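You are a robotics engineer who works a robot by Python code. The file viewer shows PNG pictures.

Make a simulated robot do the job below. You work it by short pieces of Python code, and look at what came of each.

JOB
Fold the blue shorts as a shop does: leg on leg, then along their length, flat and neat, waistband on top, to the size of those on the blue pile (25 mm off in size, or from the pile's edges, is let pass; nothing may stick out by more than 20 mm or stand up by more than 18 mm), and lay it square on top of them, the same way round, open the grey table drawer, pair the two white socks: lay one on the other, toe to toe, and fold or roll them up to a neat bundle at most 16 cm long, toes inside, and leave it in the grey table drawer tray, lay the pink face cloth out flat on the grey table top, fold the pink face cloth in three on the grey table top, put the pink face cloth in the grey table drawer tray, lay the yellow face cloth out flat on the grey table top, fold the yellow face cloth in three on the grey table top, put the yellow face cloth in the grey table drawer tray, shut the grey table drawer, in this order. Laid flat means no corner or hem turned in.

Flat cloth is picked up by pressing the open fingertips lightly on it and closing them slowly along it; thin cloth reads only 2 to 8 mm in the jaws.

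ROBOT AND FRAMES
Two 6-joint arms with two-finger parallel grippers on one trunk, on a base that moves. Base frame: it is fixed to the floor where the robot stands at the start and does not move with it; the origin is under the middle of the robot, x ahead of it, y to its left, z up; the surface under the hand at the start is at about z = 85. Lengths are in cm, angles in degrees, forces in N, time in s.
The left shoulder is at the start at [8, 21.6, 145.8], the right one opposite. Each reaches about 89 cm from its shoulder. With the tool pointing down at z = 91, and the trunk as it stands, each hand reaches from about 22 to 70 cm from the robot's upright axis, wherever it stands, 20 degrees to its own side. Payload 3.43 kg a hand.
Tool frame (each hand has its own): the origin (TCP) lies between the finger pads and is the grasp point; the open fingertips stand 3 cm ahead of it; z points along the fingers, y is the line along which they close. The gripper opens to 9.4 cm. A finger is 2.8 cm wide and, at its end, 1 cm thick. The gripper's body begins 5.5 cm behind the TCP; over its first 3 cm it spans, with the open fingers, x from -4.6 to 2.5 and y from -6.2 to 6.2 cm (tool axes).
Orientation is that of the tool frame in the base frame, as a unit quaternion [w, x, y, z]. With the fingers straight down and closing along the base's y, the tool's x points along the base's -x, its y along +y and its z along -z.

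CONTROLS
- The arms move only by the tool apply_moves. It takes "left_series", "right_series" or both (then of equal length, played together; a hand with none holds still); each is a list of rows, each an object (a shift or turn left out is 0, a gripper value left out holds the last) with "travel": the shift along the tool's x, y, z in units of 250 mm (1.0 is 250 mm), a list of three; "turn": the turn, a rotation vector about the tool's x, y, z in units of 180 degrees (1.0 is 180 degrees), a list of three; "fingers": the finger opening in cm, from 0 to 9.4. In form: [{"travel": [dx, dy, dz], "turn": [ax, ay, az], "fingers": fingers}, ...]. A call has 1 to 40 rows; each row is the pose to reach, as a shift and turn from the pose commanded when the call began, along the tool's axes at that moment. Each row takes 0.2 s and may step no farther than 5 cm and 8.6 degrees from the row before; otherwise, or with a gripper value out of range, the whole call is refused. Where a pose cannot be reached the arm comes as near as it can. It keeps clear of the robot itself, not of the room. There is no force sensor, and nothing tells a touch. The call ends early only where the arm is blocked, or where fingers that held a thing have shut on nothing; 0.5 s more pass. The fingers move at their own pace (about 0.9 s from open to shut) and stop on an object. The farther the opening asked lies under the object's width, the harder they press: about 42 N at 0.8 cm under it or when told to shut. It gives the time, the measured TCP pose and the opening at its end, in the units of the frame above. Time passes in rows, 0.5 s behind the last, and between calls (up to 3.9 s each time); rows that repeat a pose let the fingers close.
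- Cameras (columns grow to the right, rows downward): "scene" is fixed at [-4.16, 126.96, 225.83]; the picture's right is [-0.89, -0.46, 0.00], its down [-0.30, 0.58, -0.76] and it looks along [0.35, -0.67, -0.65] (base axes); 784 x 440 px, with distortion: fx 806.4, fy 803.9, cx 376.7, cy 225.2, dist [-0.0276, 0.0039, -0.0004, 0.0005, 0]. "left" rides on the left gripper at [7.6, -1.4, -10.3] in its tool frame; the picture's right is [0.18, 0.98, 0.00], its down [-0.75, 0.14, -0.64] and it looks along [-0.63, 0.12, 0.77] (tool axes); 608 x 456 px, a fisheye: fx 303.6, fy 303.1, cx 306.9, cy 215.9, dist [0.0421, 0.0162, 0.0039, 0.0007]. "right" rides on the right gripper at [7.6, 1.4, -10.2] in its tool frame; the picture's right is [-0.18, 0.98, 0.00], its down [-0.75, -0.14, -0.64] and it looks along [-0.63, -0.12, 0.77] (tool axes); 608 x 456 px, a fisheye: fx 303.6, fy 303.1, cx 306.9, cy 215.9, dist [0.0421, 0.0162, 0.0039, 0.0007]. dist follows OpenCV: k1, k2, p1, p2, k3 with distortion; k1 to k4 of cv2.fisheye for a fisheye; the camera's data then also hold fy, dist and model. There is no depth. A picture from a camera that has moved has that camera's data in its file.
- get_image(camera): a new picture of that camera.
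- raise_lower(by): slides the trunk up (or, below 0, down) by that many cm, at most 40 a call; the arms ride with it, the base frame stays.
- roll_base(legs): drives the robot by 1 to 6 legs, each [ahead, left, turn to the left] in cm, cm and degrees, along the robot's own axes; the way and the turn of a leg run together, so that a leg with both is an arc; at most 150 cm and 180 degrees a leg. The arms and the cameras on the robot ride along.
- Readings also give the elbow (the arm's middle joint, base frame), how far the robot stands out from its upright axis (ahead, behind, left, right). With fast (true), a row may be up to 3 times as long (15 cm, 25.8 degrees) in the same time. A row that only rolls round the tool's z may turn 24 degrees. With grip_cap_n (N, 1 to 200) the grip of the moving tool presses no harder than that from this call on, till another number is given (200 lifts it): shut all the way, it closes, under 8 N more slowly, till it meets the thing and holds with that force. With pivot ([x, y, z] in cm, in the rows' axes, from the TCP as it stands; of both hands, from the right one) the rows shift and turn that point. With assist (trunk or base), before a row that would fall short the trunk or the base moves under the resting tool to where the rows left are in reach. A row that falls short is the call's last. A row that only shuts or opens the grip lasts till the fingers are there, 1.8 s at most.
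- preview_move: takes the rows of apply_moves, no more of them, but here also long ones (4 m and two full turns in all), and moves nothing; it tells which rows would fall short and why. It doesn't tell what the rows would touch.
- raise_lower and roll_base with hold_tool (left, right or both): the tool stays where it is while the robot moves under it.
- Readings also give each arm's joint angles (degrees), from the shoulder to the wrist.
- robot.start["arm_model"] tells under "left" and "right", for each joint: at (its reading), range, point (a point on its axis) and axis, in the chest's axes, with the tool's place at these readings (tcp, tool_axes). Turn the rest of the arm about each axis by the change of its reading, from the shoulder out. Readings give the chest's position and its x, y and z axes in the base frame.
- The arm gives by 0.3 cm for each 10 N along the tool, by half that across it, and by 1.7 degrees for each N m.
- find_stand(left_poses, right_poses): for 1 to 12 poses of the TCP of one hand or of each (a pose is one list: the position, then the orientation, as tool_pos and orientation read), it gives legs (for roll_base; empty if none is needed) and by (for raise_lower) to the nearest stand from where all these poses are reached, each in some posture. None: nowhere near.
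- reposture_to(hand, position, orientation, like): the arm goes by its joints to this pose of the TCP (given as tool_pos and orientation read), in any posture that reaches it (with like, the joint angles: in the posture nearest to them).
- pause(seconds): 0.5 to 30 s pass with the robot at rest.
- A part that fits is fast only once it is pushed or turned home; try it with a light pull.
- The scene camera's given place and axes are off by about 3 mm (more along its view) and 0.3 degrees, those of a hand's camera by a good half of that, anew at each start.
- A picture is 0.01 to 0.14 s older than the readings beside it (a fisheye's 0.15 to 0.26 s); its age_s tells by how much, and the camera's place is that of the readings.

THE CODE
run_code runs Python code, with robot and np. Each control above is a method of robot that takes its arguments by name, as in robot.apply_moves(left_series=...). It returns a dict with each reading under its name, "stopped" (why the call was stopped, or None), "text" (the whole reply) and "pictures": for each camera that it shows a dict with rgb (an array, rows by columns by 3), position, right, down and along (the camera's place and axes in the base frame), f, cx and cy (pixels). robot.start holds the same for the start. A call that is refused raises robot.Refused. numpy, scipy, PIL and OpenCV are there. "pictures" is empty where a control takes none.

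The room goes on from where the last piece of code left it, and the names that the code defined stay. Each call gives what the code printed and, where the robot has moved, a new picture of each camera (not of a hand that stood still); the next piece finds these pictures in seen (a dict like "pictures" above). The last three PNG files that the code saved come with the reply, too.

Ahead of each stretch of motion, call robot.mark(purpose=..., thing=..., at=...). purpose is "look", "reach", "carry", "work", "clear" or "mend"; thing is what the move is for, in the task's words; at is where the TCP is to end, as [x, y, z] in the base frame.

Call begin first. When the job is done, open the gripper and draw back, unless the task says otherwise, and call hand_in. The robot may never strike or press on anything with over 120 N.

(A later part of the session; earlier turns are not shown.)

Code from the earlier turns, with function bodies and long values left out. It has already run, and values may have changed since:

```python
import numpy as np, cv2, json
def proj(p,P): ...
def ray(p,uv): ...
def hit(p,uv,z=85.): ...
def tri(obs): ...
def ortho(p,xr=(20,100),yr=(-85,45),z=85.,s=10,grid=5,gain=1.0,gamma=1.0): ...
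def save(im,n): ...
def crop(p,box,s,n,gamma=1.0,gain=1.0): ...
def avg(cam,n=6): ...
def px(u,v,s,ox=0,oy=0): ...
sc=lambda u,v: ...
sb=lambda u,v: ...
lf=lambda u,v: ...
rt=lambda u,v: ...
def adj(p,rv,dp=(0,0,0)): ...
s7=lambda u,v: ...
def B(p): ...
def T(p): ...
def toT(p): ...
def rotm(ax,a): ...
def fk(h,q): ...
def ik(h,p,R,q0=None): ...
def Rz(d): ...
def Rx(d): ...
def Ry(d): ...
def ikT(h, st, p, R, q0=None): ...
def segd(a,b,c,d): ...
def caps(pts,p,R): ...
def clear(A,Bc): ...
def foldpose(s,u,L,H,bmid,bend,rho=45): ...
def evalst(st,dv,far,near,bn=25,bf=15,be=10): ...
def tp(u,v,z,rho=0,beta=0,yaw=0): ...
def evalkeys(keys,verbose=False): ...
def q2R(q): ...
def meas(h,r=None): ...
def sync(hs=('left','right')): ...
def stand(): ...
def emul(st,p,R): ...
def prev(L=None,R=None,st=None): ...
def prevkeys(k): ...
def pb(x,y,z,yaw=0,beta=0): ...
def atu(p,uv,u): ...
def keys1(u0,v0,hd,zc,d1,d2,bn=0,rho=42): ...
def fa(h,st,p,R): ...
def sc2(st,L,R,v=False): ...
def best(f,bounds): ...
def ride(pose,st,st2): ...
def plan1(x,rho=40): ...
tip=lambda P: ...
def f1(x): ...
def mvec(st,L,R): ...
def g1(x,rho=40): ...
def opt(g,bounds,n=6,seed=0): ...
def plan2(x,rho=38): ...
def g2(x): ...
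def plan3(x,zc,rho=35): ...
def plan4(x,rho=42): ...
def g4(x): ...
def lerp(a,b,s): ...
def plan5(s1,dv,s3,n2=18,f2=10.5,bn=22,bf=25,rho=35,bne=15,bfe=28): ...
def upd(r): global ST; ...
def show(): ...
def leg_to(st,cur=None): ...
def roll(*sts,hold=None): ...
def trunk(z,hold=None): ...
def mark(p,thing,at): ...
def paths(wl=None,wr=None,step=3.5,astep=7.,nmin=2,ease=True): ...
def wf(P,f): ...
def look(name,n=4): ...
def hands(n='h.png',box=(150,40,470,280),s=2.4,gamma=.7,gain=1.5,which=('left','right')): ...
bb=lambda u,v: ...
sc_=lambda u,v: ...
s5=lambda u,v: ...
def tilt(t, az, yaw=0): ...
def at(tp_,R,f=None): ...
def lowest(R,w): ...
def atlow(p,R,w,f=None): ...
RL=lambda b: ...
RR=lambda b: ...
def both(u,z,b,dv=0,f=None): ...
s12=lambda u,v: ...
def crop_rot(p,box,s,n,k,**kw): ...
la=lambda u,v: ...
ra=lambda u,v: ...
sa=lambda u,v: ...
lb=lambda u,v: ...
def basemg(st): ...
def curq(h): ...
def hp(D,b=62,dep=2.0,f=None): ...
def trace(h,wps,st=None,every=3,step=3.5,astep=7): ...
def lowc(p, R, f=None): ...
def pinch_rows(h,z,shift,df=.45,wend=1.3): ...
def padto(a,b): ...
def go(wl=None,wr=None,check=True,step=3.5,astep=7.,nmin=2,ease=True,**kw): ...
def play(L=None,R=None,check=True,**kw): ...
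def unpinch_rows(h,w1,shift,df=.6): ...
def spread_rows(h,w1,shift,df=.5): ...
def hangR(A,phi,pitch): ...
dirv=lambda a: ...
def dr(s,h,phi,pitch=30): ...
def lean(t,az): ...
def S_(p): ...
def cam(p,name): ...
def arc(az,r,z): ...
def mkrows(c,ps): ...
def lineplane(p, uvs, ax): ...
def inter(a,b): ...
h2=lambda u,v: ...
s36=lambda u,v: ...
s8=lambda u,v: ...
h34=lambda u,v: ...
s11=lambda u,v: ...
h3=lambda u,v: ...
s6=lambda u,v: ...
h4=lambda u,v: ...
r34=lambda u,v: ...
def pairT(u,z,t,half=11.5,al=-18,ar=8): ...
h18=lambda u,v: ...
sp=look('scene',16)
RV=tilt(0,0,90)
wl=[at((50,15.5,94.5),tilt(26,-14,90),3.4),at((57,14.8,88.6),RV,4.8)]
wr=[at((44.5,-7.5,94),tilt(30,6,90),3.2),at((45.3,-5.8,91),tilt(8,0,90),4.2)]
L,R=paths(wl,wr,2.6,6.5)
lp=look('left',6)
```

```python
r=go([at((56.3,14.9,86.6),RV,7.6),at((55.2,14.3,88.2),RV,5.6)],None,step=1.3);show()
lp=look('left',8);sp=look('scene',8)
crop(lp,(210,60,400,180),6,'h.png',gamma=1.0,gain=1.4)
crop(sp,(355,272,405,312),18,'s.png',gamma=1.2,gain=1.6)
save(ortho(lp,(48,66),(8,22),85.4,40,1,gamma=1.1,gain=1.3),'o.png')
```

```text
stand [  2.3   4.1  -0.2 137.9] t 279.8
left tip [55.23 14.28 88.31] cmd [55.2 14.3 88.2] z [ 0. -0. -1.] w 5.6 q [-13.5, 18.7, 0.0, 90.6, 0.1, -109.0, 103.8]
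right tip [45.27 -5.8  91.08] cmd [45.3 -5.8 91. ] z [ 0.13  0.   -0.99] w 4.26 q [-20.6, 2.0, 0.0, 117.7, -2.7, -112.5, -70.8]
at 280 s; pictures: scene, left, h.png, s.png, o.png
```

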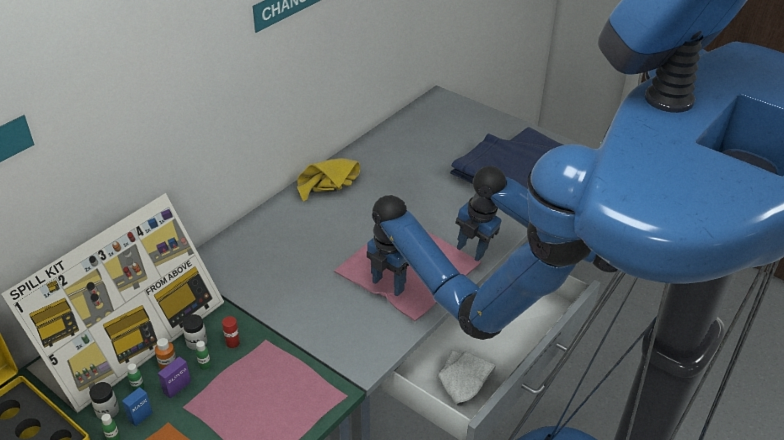

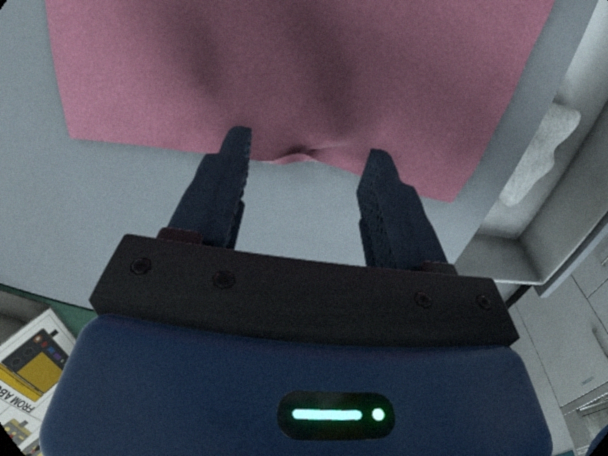

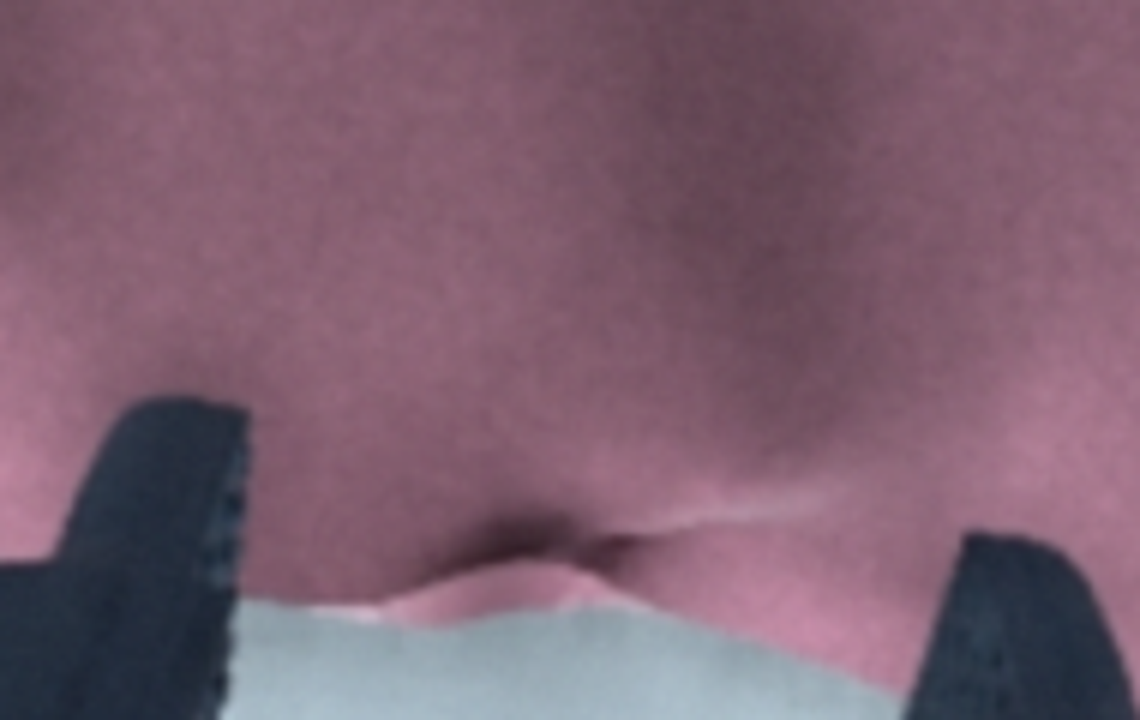

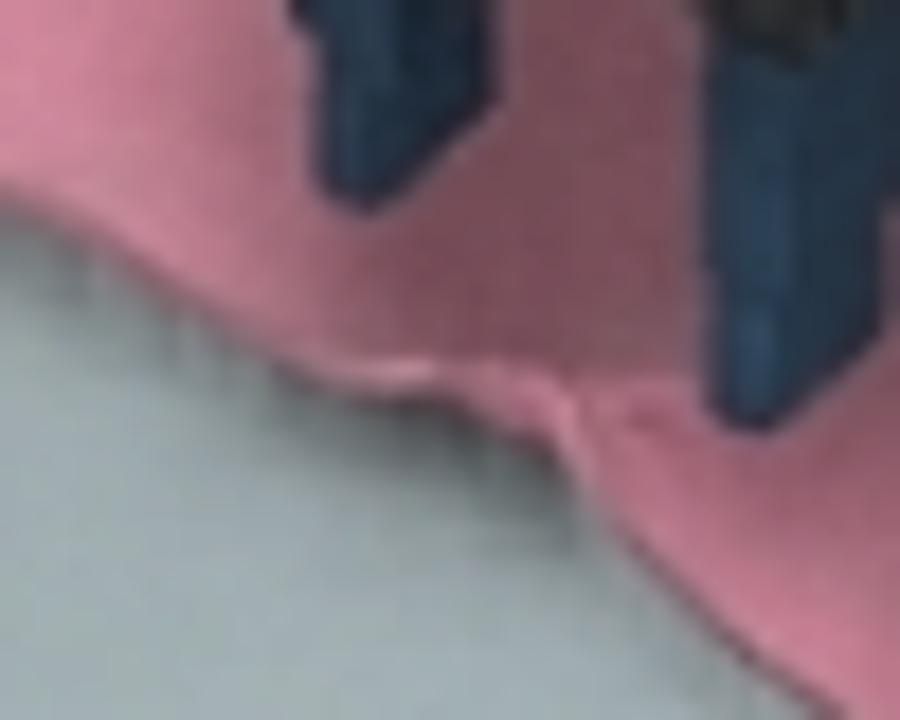

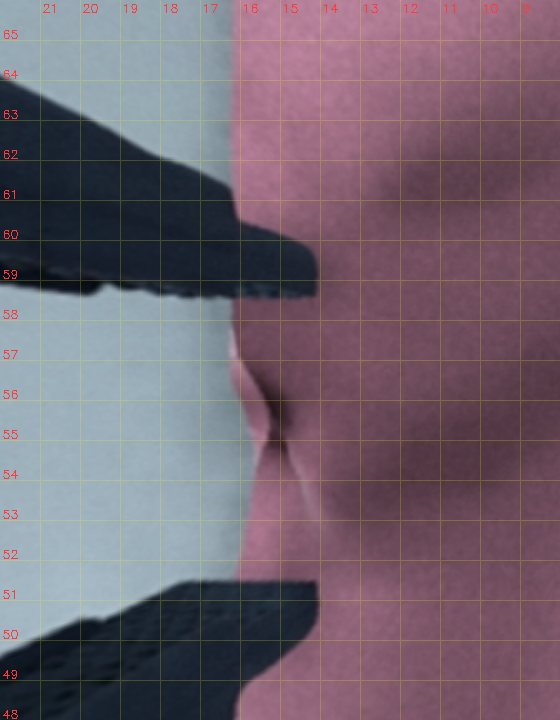

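```python
r=go([at((55.3,13.4,87.2),RV,1.3)],None,step=.5,nmin=3)
rows=[at((55.3,v_,z_),RV) for v_,z_ in((13.8,86.6),(14.3,86.1),(14.8,85.65),(15.2,85.25),(15.35,84.95),(15.35,84.95),(15.35,84.95))]
r=play(rows);show()
r=go([at((55,15.2,87.2),RV),at((50,13.8,88.4),RV,4.0)],None,step=1.8);show()
lp=look('left',8);sp=look('scene',8)
crop(lp,(150,60,400,200),5,'h.png',gamma=1.0,gain=1.4)
crop(sp,(355,272,405,312),18,'s.png',gamma=1.2,gain=1.6)
```

```text
stand [  2.3   4.1  -0.2 138. ] t 282.4
left tip [55.34 15.21 85.53] cmd [55.3  15.35 84.95] z [ 0.01 -0.01 -1.  ] w 1.24 q [-12.2, 17.8, 0.0, 86.8, 0.3, -104.3, 102.6]
right tip [45.19 -5.84 91.06] cmd [45.3 -5.8 91. ] z [ 0.13  0.   -0.99] w 4.26 q [-20.6, 1.9, 0.0, 117.7, -2.7, -112.4, -70.8]
stand [  2.3   4.1  -0.2 137.9] t 283.9
left tip [50.02 13.81 88.55] cmd [50.  13.8 88.4] z [-0.  0. -1.] w 3.96 q [-16.0, 11.5, 0.0, 101.3, -0.2, -112.8, 106.3]
right tip [45.24 -5.84 91.12] cmd [45.3 -5.8 91. ] z [ 0.13  0.   -0.99] w 4.26 q [-20.5, 2.0, 0.0, 117.8, -2.7, -112.5, -70.8]
at 284 s; pictures: scene, left, h.png, s.png
```

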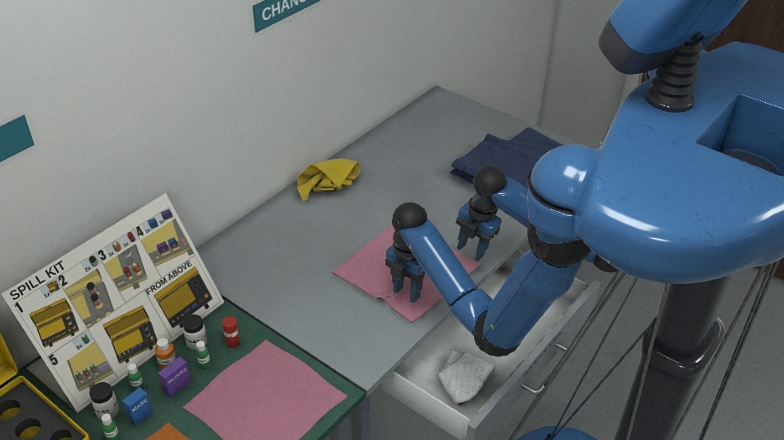

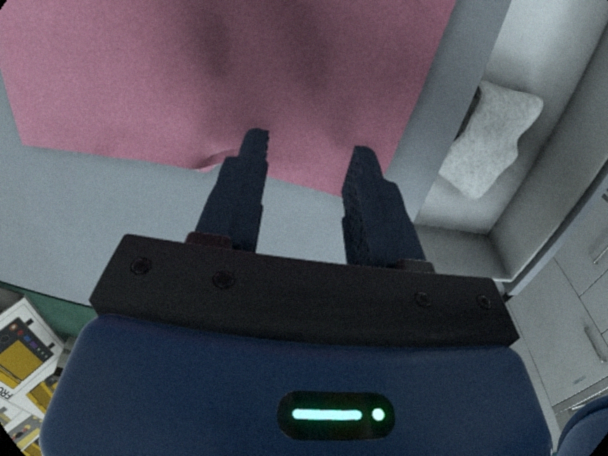

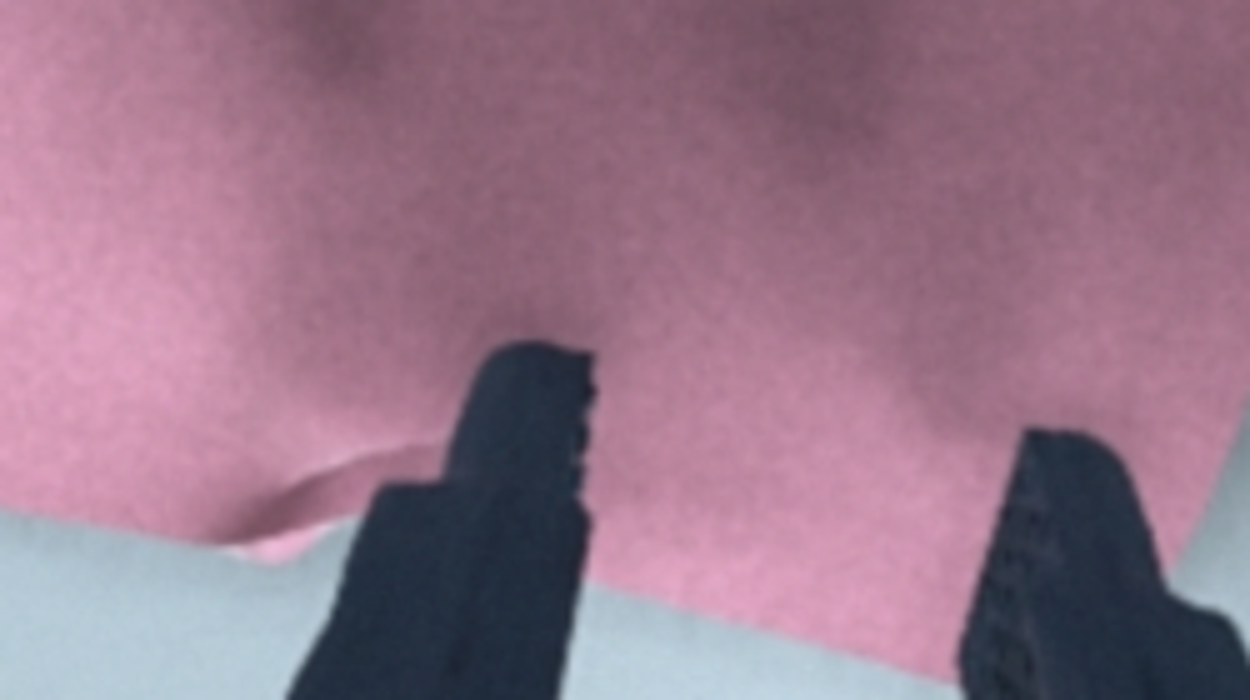

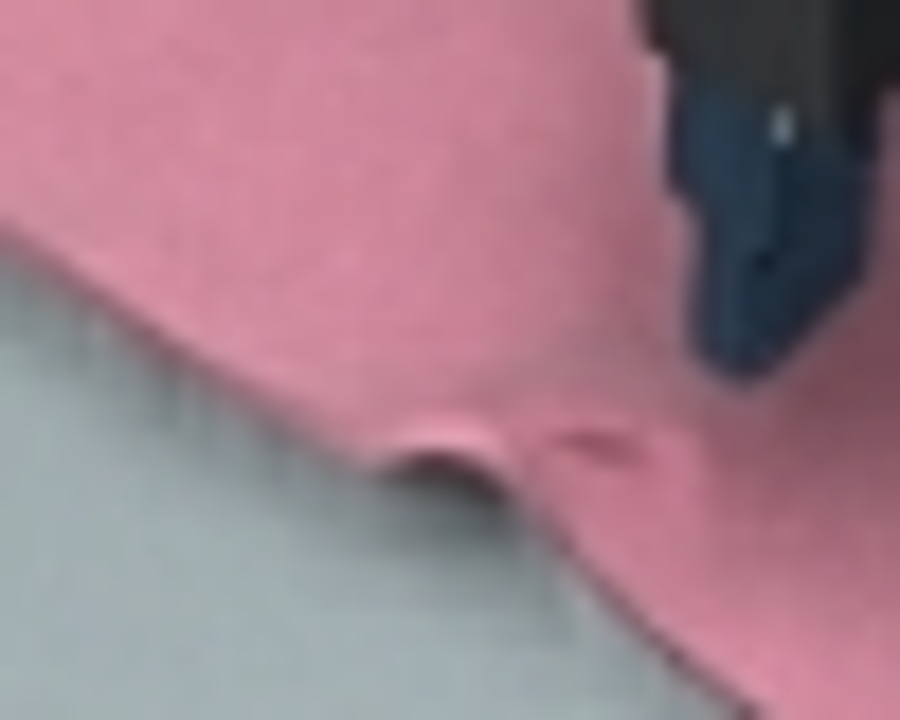

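```python
R7=tilt(7,0,90)
mark('reach','the pink face cloth',(45.5,13,91))
r=go([at((45.9,13.0,88.2),R7,4.4)],[at((45.2,-5.2,88.2),R7,4.4)],step=1.6);show()
lp=look('left',6);rp=look('right',6);sp=look('scene',6)
save(np.hstack([ortho(lp,(40,76),(2,22),85.4,24,2,gamma=.9,gain=1.3),ortho(rp,(40,76),(-14,6),85.4,24,2,gamma=.9,gain=1.3)]),'o.png')
crop(lp,(90,90,290,210),6,'h.png',gamma=1.0,gain=1.4)
save(ortho(sp,(38,82),(-18,26),85.4,20,2,gamma=.9),'s.png')
```

```text
stand [  2.3   4.1  -0.2 137.9] t 285.5
left tip [45.9  13.03 88.32] cmd [45.9 13.  88.2] z [ 0.12  0.   -0.99] w 4.36 q [-20.4, 1.6, 0.0, 113.0, -2.7, -107.9, 109.8]
right tip [45.15 -5.19 88.21] cmd [45.2 -5.2 88.2] z [ 0.12  0.   -0.99] w 4.26 q [-21.4, 0.9, 0.0, 113.6, -2.4, -107.9, -69.7]
at 286 s; pictures: scene, right, left, o.png, h.png, s.png
```

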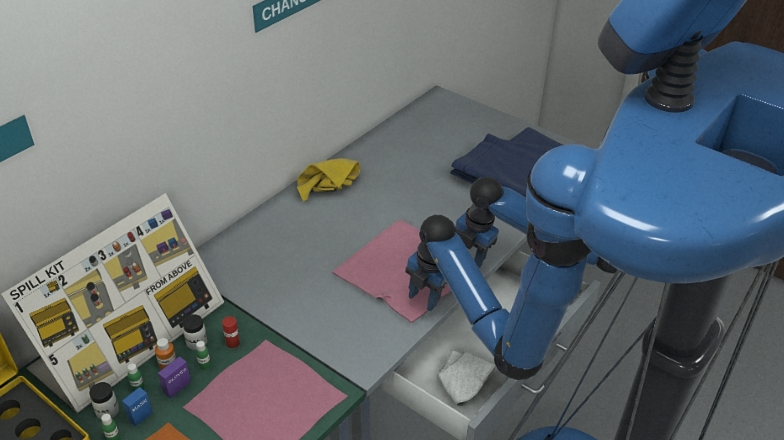

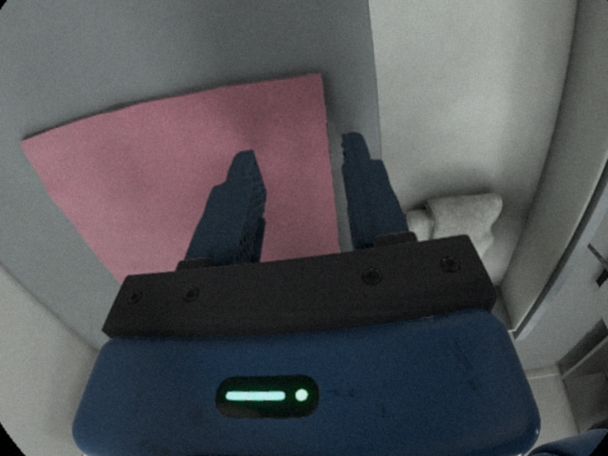

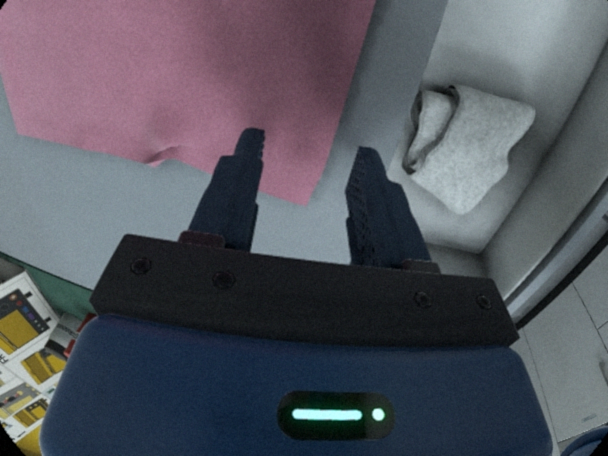

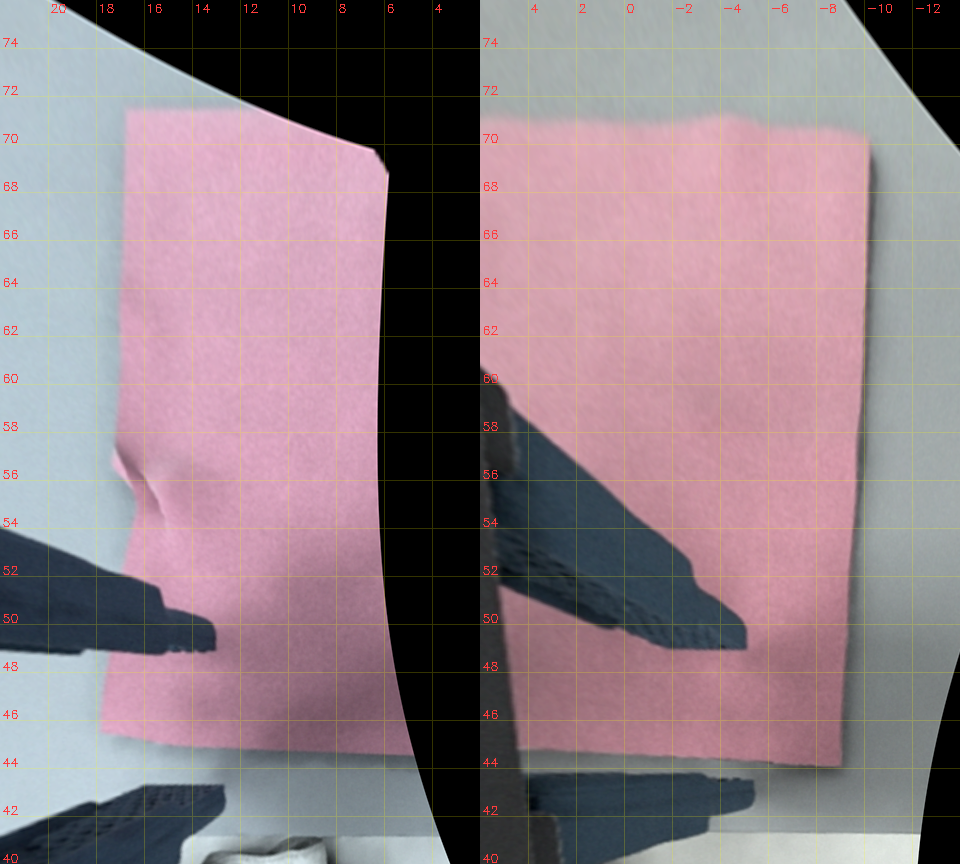

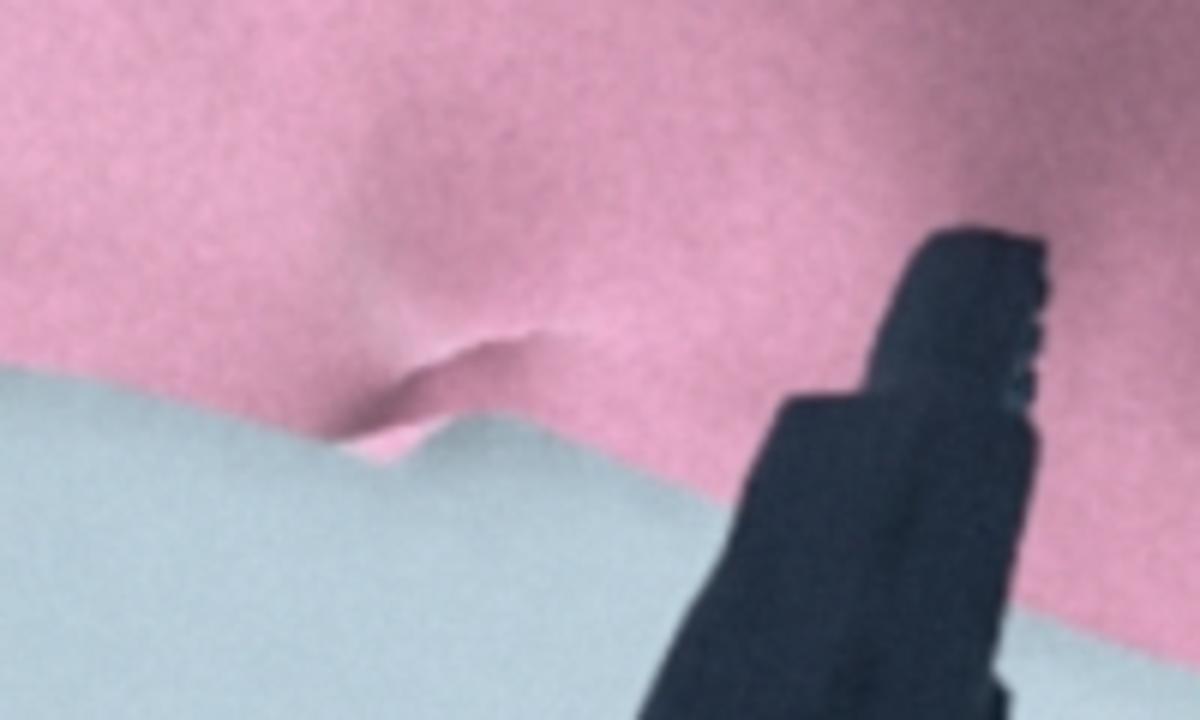

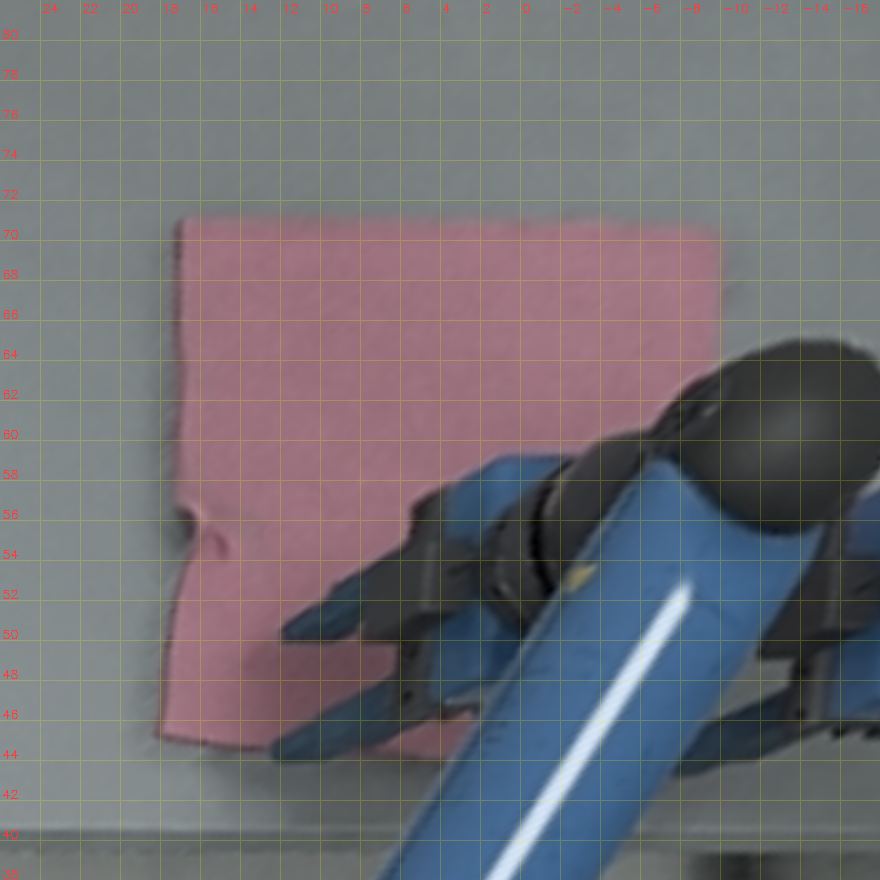

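```python
sp=look('scene',20);lp=look('left',12)
crop(sp,(365,285,395,310),36,'s.png',gamma=1.3,gain=1.8)
crop(lp,(130,130,200,180),16,'h.png',gamma=1.3,gain=1.7)
h6=lambda u,v:px(u,v,6,90,90);s18=lambda u,v:px(u,v,18,355,272)
print('lip',tri([(lp,h6(385,455)),(sp,s18(445,435))]))
print('crest',tri([(lp,h6(480,343)),(sp,s18(595,428))]))
print('notch',tri([(lp,h6(490,412)),(sp,s18(520,490))]))
```

```text
lip (array([56.06, 16.64, 86.18]), [array([ 0.9, -0.1]), array([-0.2, -0.2])])
crest (array([54.77, 15.08, 85.96]), [array([ 1.7, -0.2]), array([-0.4, -0.3])])
notch (array([55.05, 16.28, 85.47]), [array([ 0.8, -0.1]), array([-0.2, -0.2])])
at 286 s; pictures: s.png, h.png
```

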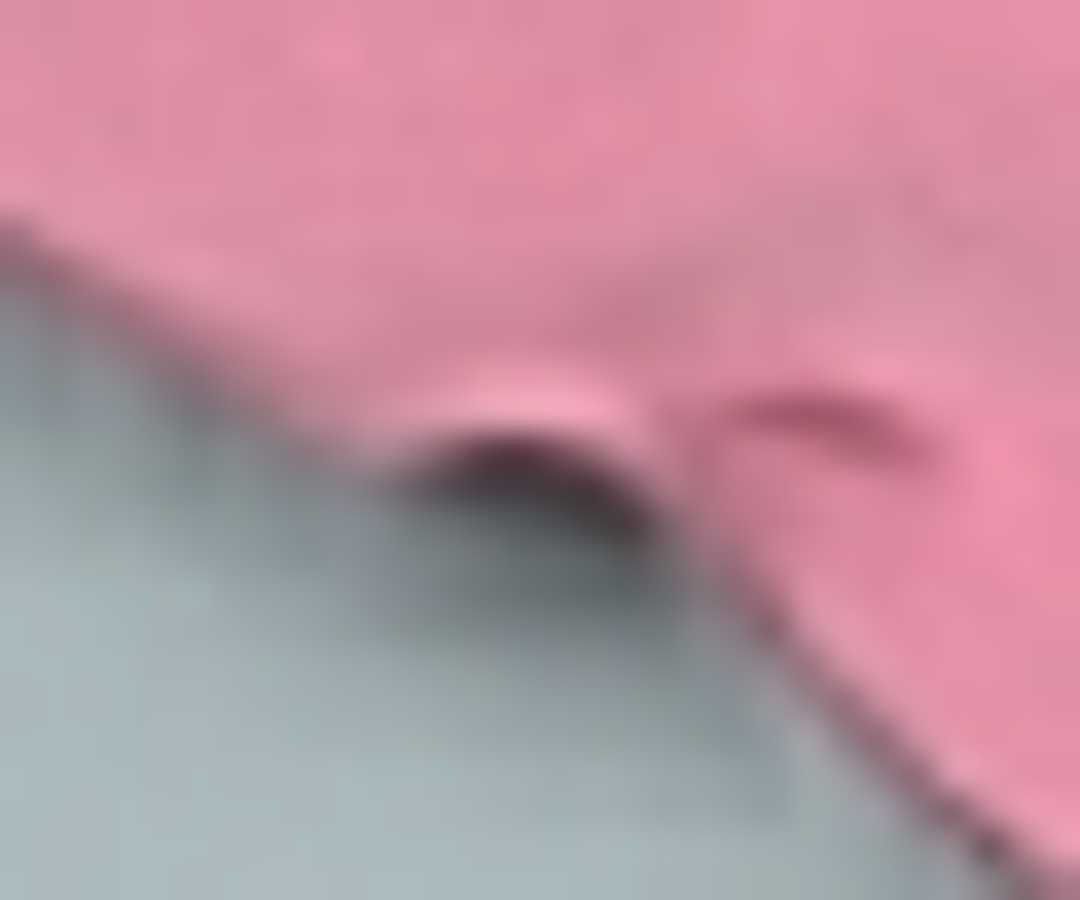

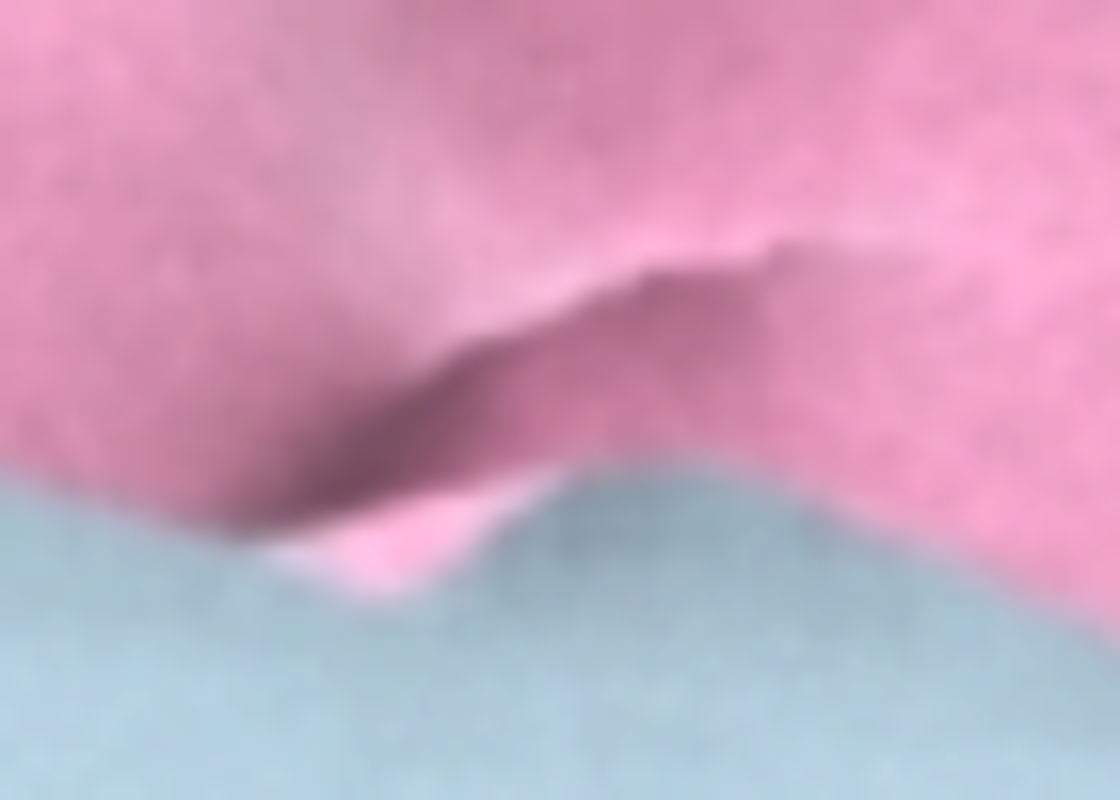

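```python
R5=tilt(5,-2,90)
r=go([at((45.75,13.0,86.2),R5,4.0),at((45.75,13.0,85.0),R5,4.0)],[at((45.2,-5.2,86.2),R5,4.0),at((45.2,-5.2,85.0),R5,4.0)],step=1.0);show()
L=pinch_rows('left',None,(.8,0,0),df=.4,wend=1.3);R=pinch_rows('right',None,(.8,0,0),df=.4,wend=1.3)
r=play(L,R);show()
hands('h.png',box=(190,50,420,220),s=3,gamma=.8,gain=1.3)
sp=look('scene',4);crop(sp,(320,200,500,330),6,'s.png',gamma=.9)
```

```text
stand [  2.3   4.1  -0.2 138. ] t 286.6
left tip [45.79 13.05 85.29] cmd [45.75 13.   85.  ] z [ 0.09  0.   -1.  ] w 3.96 q [-19.8, 1.4, 0.0, 107.7, -1.8, -104.2, 107.7]
right tip [45.1  -5.24 85.25] cmd [45.2 -5.2 85. ] z [ 0.09 -0.01 -1.  ] w 3.96 q [-21.2, 1.0, 0.0, 108.0, -2.2, -104.6, -67.8]
stand [  2.3   4.1  -0.2 137.9] t 288.6
left tip [47.1  12.97 85.3 ] cmd [47.15 13.   85.  ] z [ 0.1 -0.  -1. ] w 0.68 q [-19.2, 3.2, 0.0, 105.6, -1.8, -103.6, 107.1]
right tip [46.42 -5.15 85.29] cmd [46.6 -5.2 85. ] z [ 0.09 -0.   -1.  ] w 0.8 q [-20.5, 2.8, 0.0, 106.0, -2.0, -104.1, -68.1]
at 289 s; pictures: scene, right, left, h.png, s.png
```

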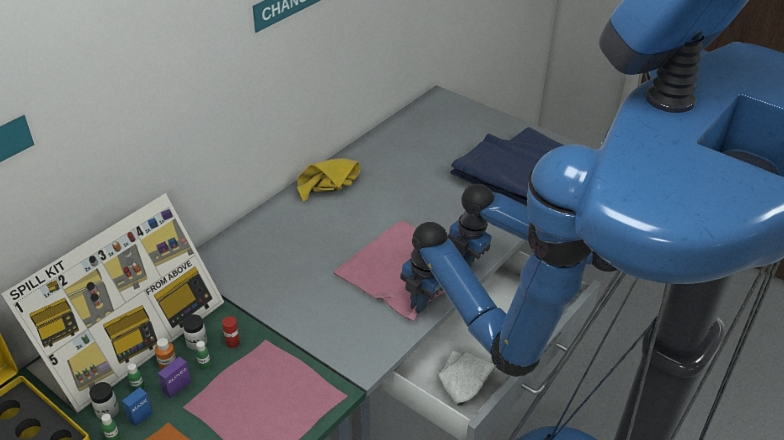

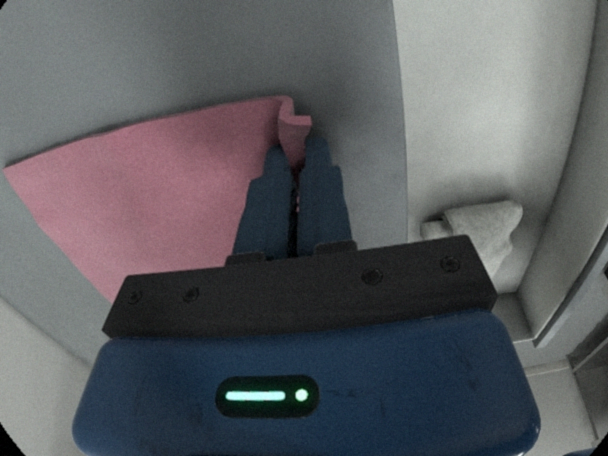

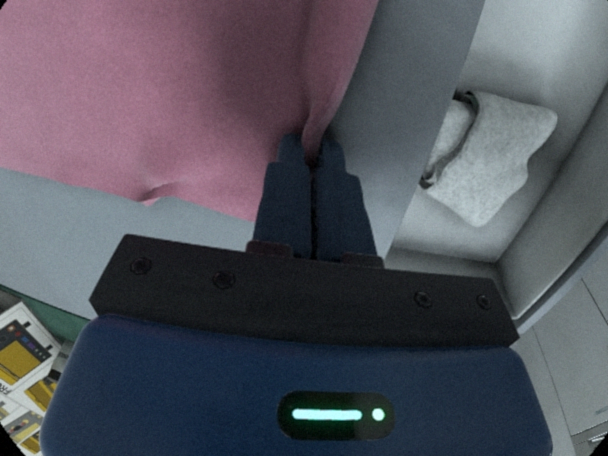

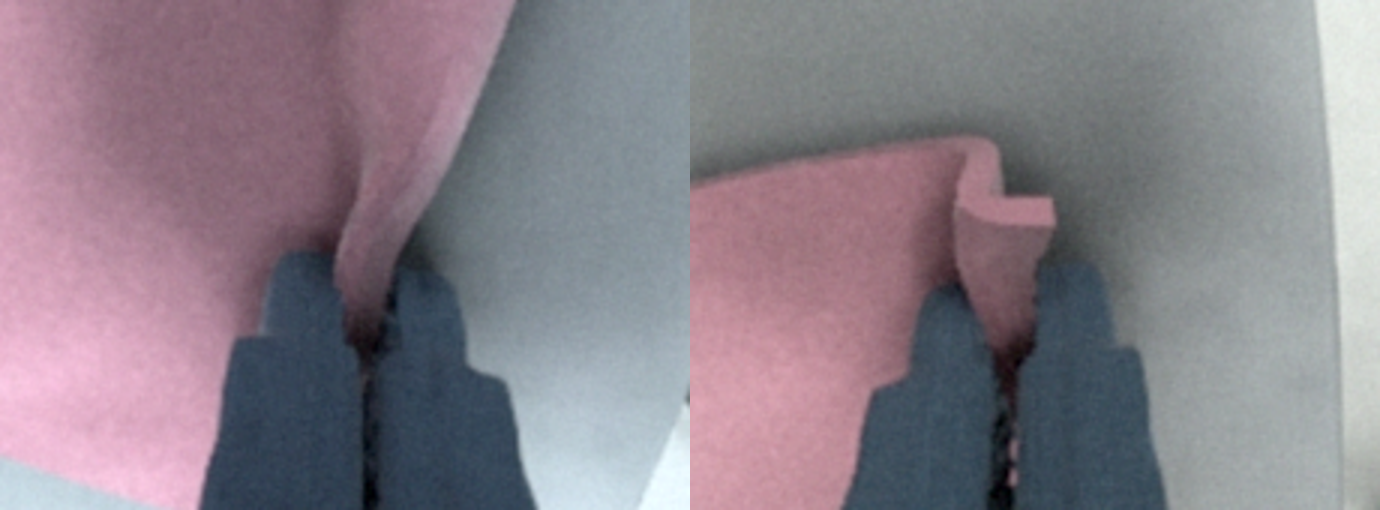

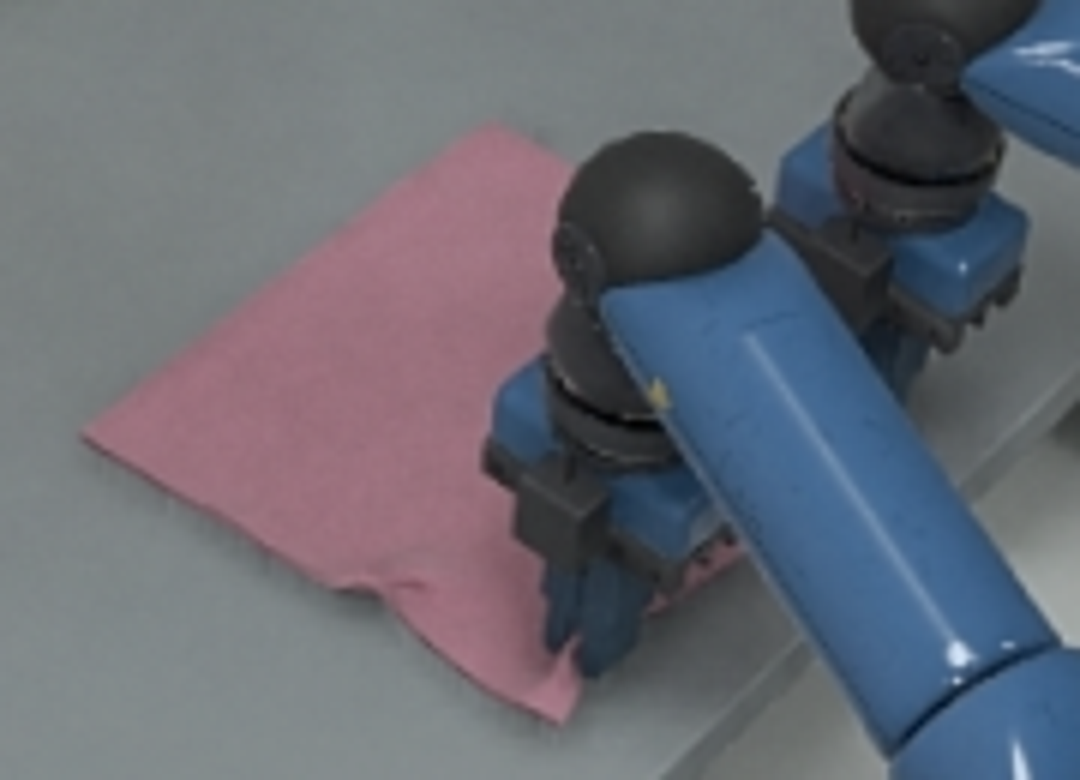

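```python
def two(du,z,t,u0=(47.15,46.6),v0=(13.0,-5.2),az=-2,f=None):
    d=np.array([np.cos(np.radians(az)),np.sin(np.radians(az))])*du
    return [at((u0[i]+d[0],v0[i]+d[1],z),tilt(t,az,90),f) for i in(0,1)]
ws=[two(*a) for a in((.4,87.6,6),(2.8,90.6,8),(6.4,91.6,6),(9.9,90.2,1),(11.8,87.1,-6))]
L,R=paths([w[0] for w in ws],[w[1] for w in ws],1.4,5);print(len(L))
mark('work','the pink face cloth',(59.2,12.6,90.1))
r=play(L,R);show()
hands('h.png',box=(150,20,470,220),s=2.3,gamma=.8,gain=1.3)
sp=look('scene',4);crop(sp,(320,200,500,330),6,'s.png',gamma=.9)
```

```text
15
stand [  2.3   4.1  -0.2 137.9] t 292.3
left tip [58.89 12.6  87.27] cmd [58.94 12.59 87.1 ] z [-0.1  0.  -1. ] w 0.56 q [-13.8, 29.1, 0.0, 72.2, 1.4, -106.9, 102.4]
right tip [58.26 -5.63 87.13] cmd [58.39 -5.61 87.1 ] z [-0.11  0.01 -0.99] w 0.4 q [-13.5, 28.3, 0.0, 73.2, 1.8, -107.4, -74.2]
at 292 s; pictures: scene, right, left, h.png, s.png
```

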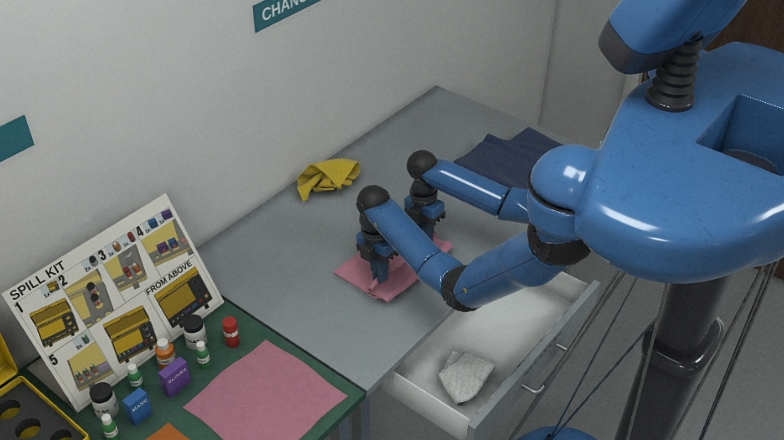

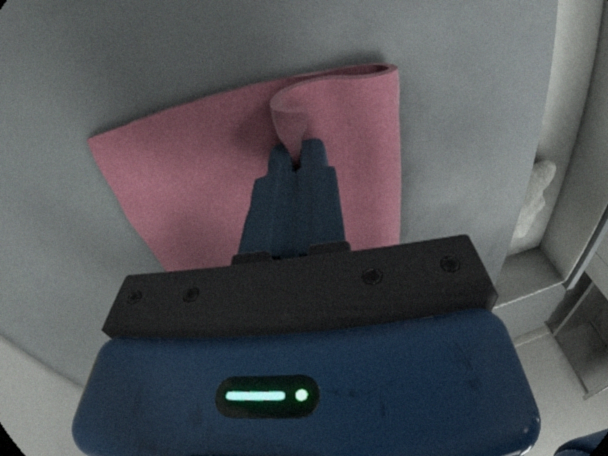

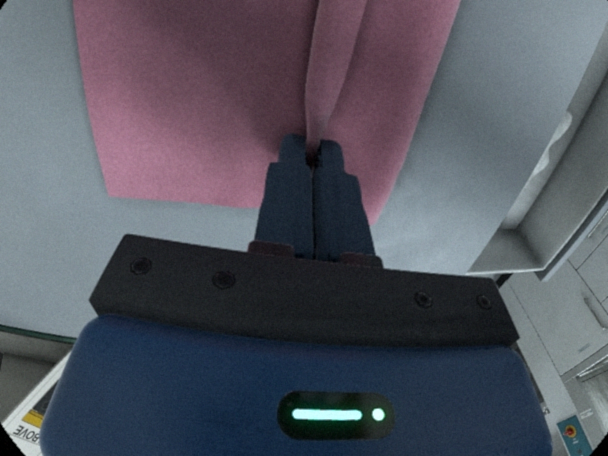

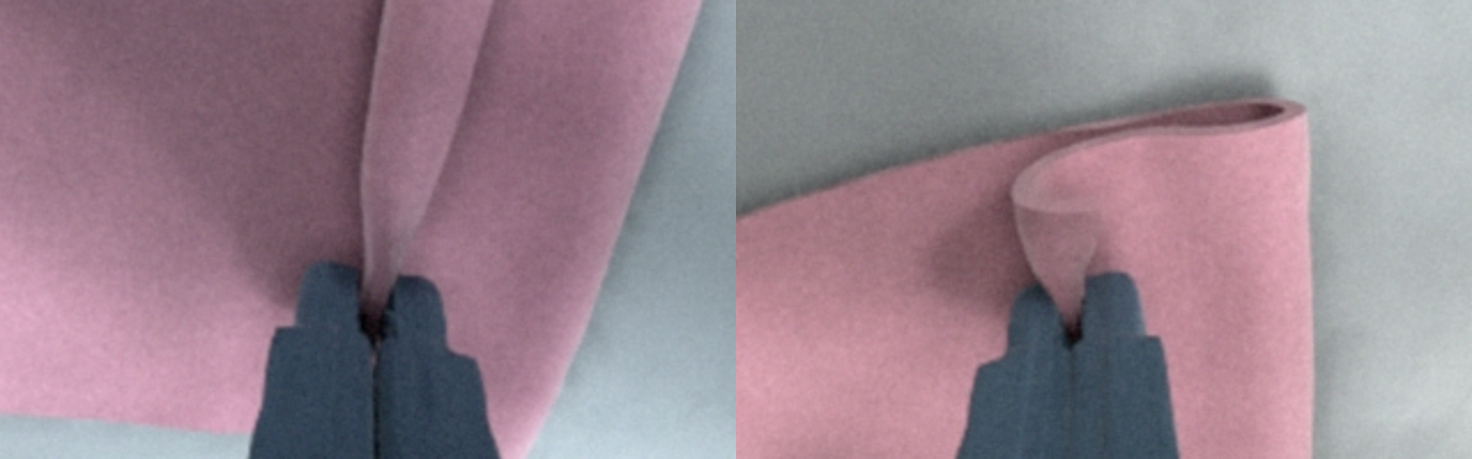

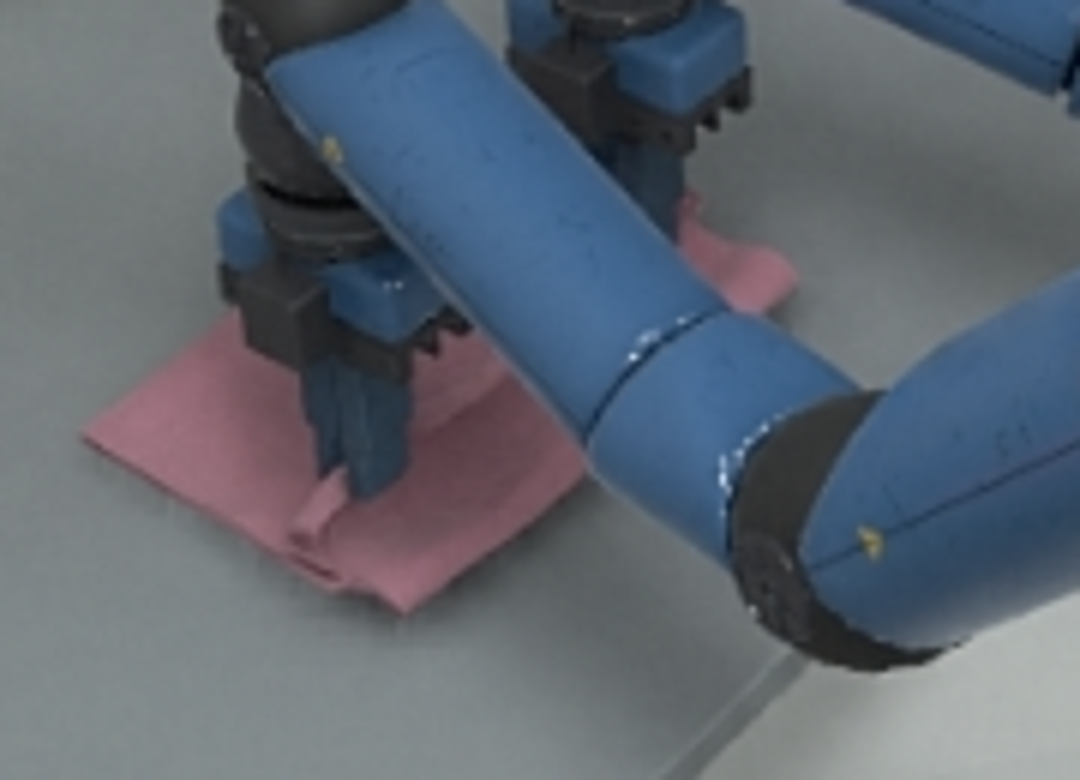

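```python
lp=look('left',4);rp=look('right',4)
save(np.hstack([ortho(lp,(46,76),(4,22),85.8,26,2,gamma=.9,gain=1.3),ortho(rp,(46,76),(-14,4),85.8,26,2,gamma=.9,gain=1.3)]),'o.png')
```

```text
at 292 s; pictures: o.png
```

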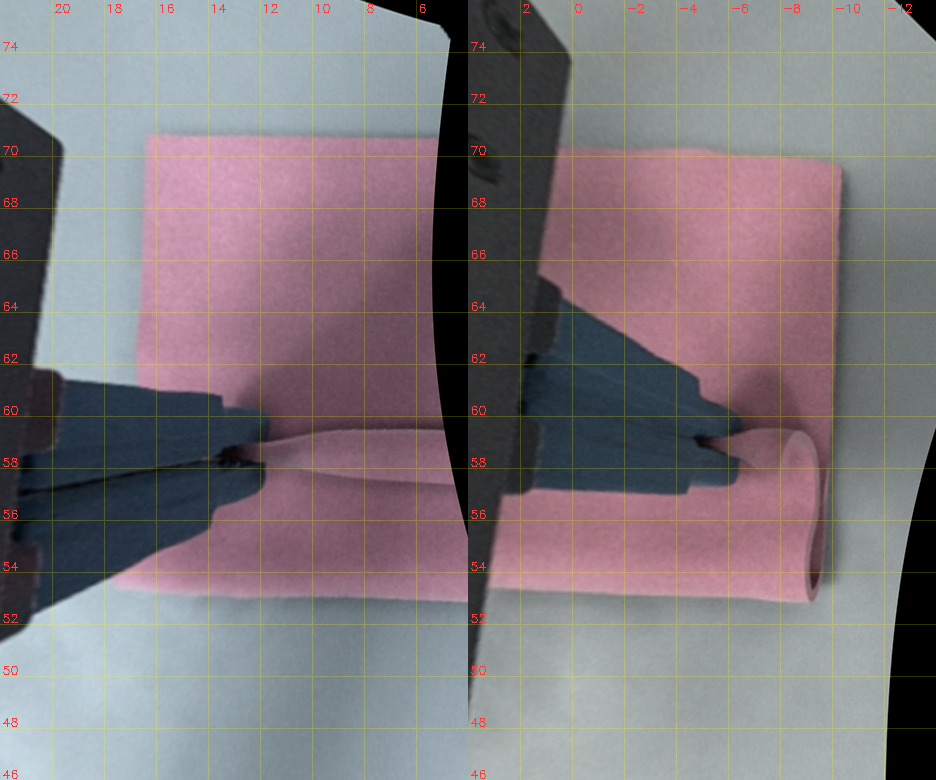

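```python
L=unpinch_rows('left',3.7,(1,0,0),df=.8);R=unpinch_rows('right',3.7,(1,0,0),df=.8)
r=play(L,R);show()
hands('h.png',box=(150,20,470,220),s=2.3,gamma=.8,gain=1.3)
sp=look('scene',4);crop(sp,(340,240,440,320),10,'s.png',gamma=.9)
```

```text
stand [  2.3   4.1  -0.2 137.9] t 293.7
left tip [60.5  12.59 87.18] cmd [60.51 12.59 87.1 ] z [-0.1   0.   -0.99] w 3.66 q [-13.4, 32.0, 0.0, 67.2, 1.3, -104.9, 102.0]
right tip [59.96 -5.65 87.06] cmd [60.04 -5.61 87.1 ] z [-0.11  0.01 -0.99] w 3.72 q [-13.1, 31.2, 0.0, 68.3, 1.8, -105.4, -74.7]
at 294 s; pictures: scene, right, left, h.png, s.png
```

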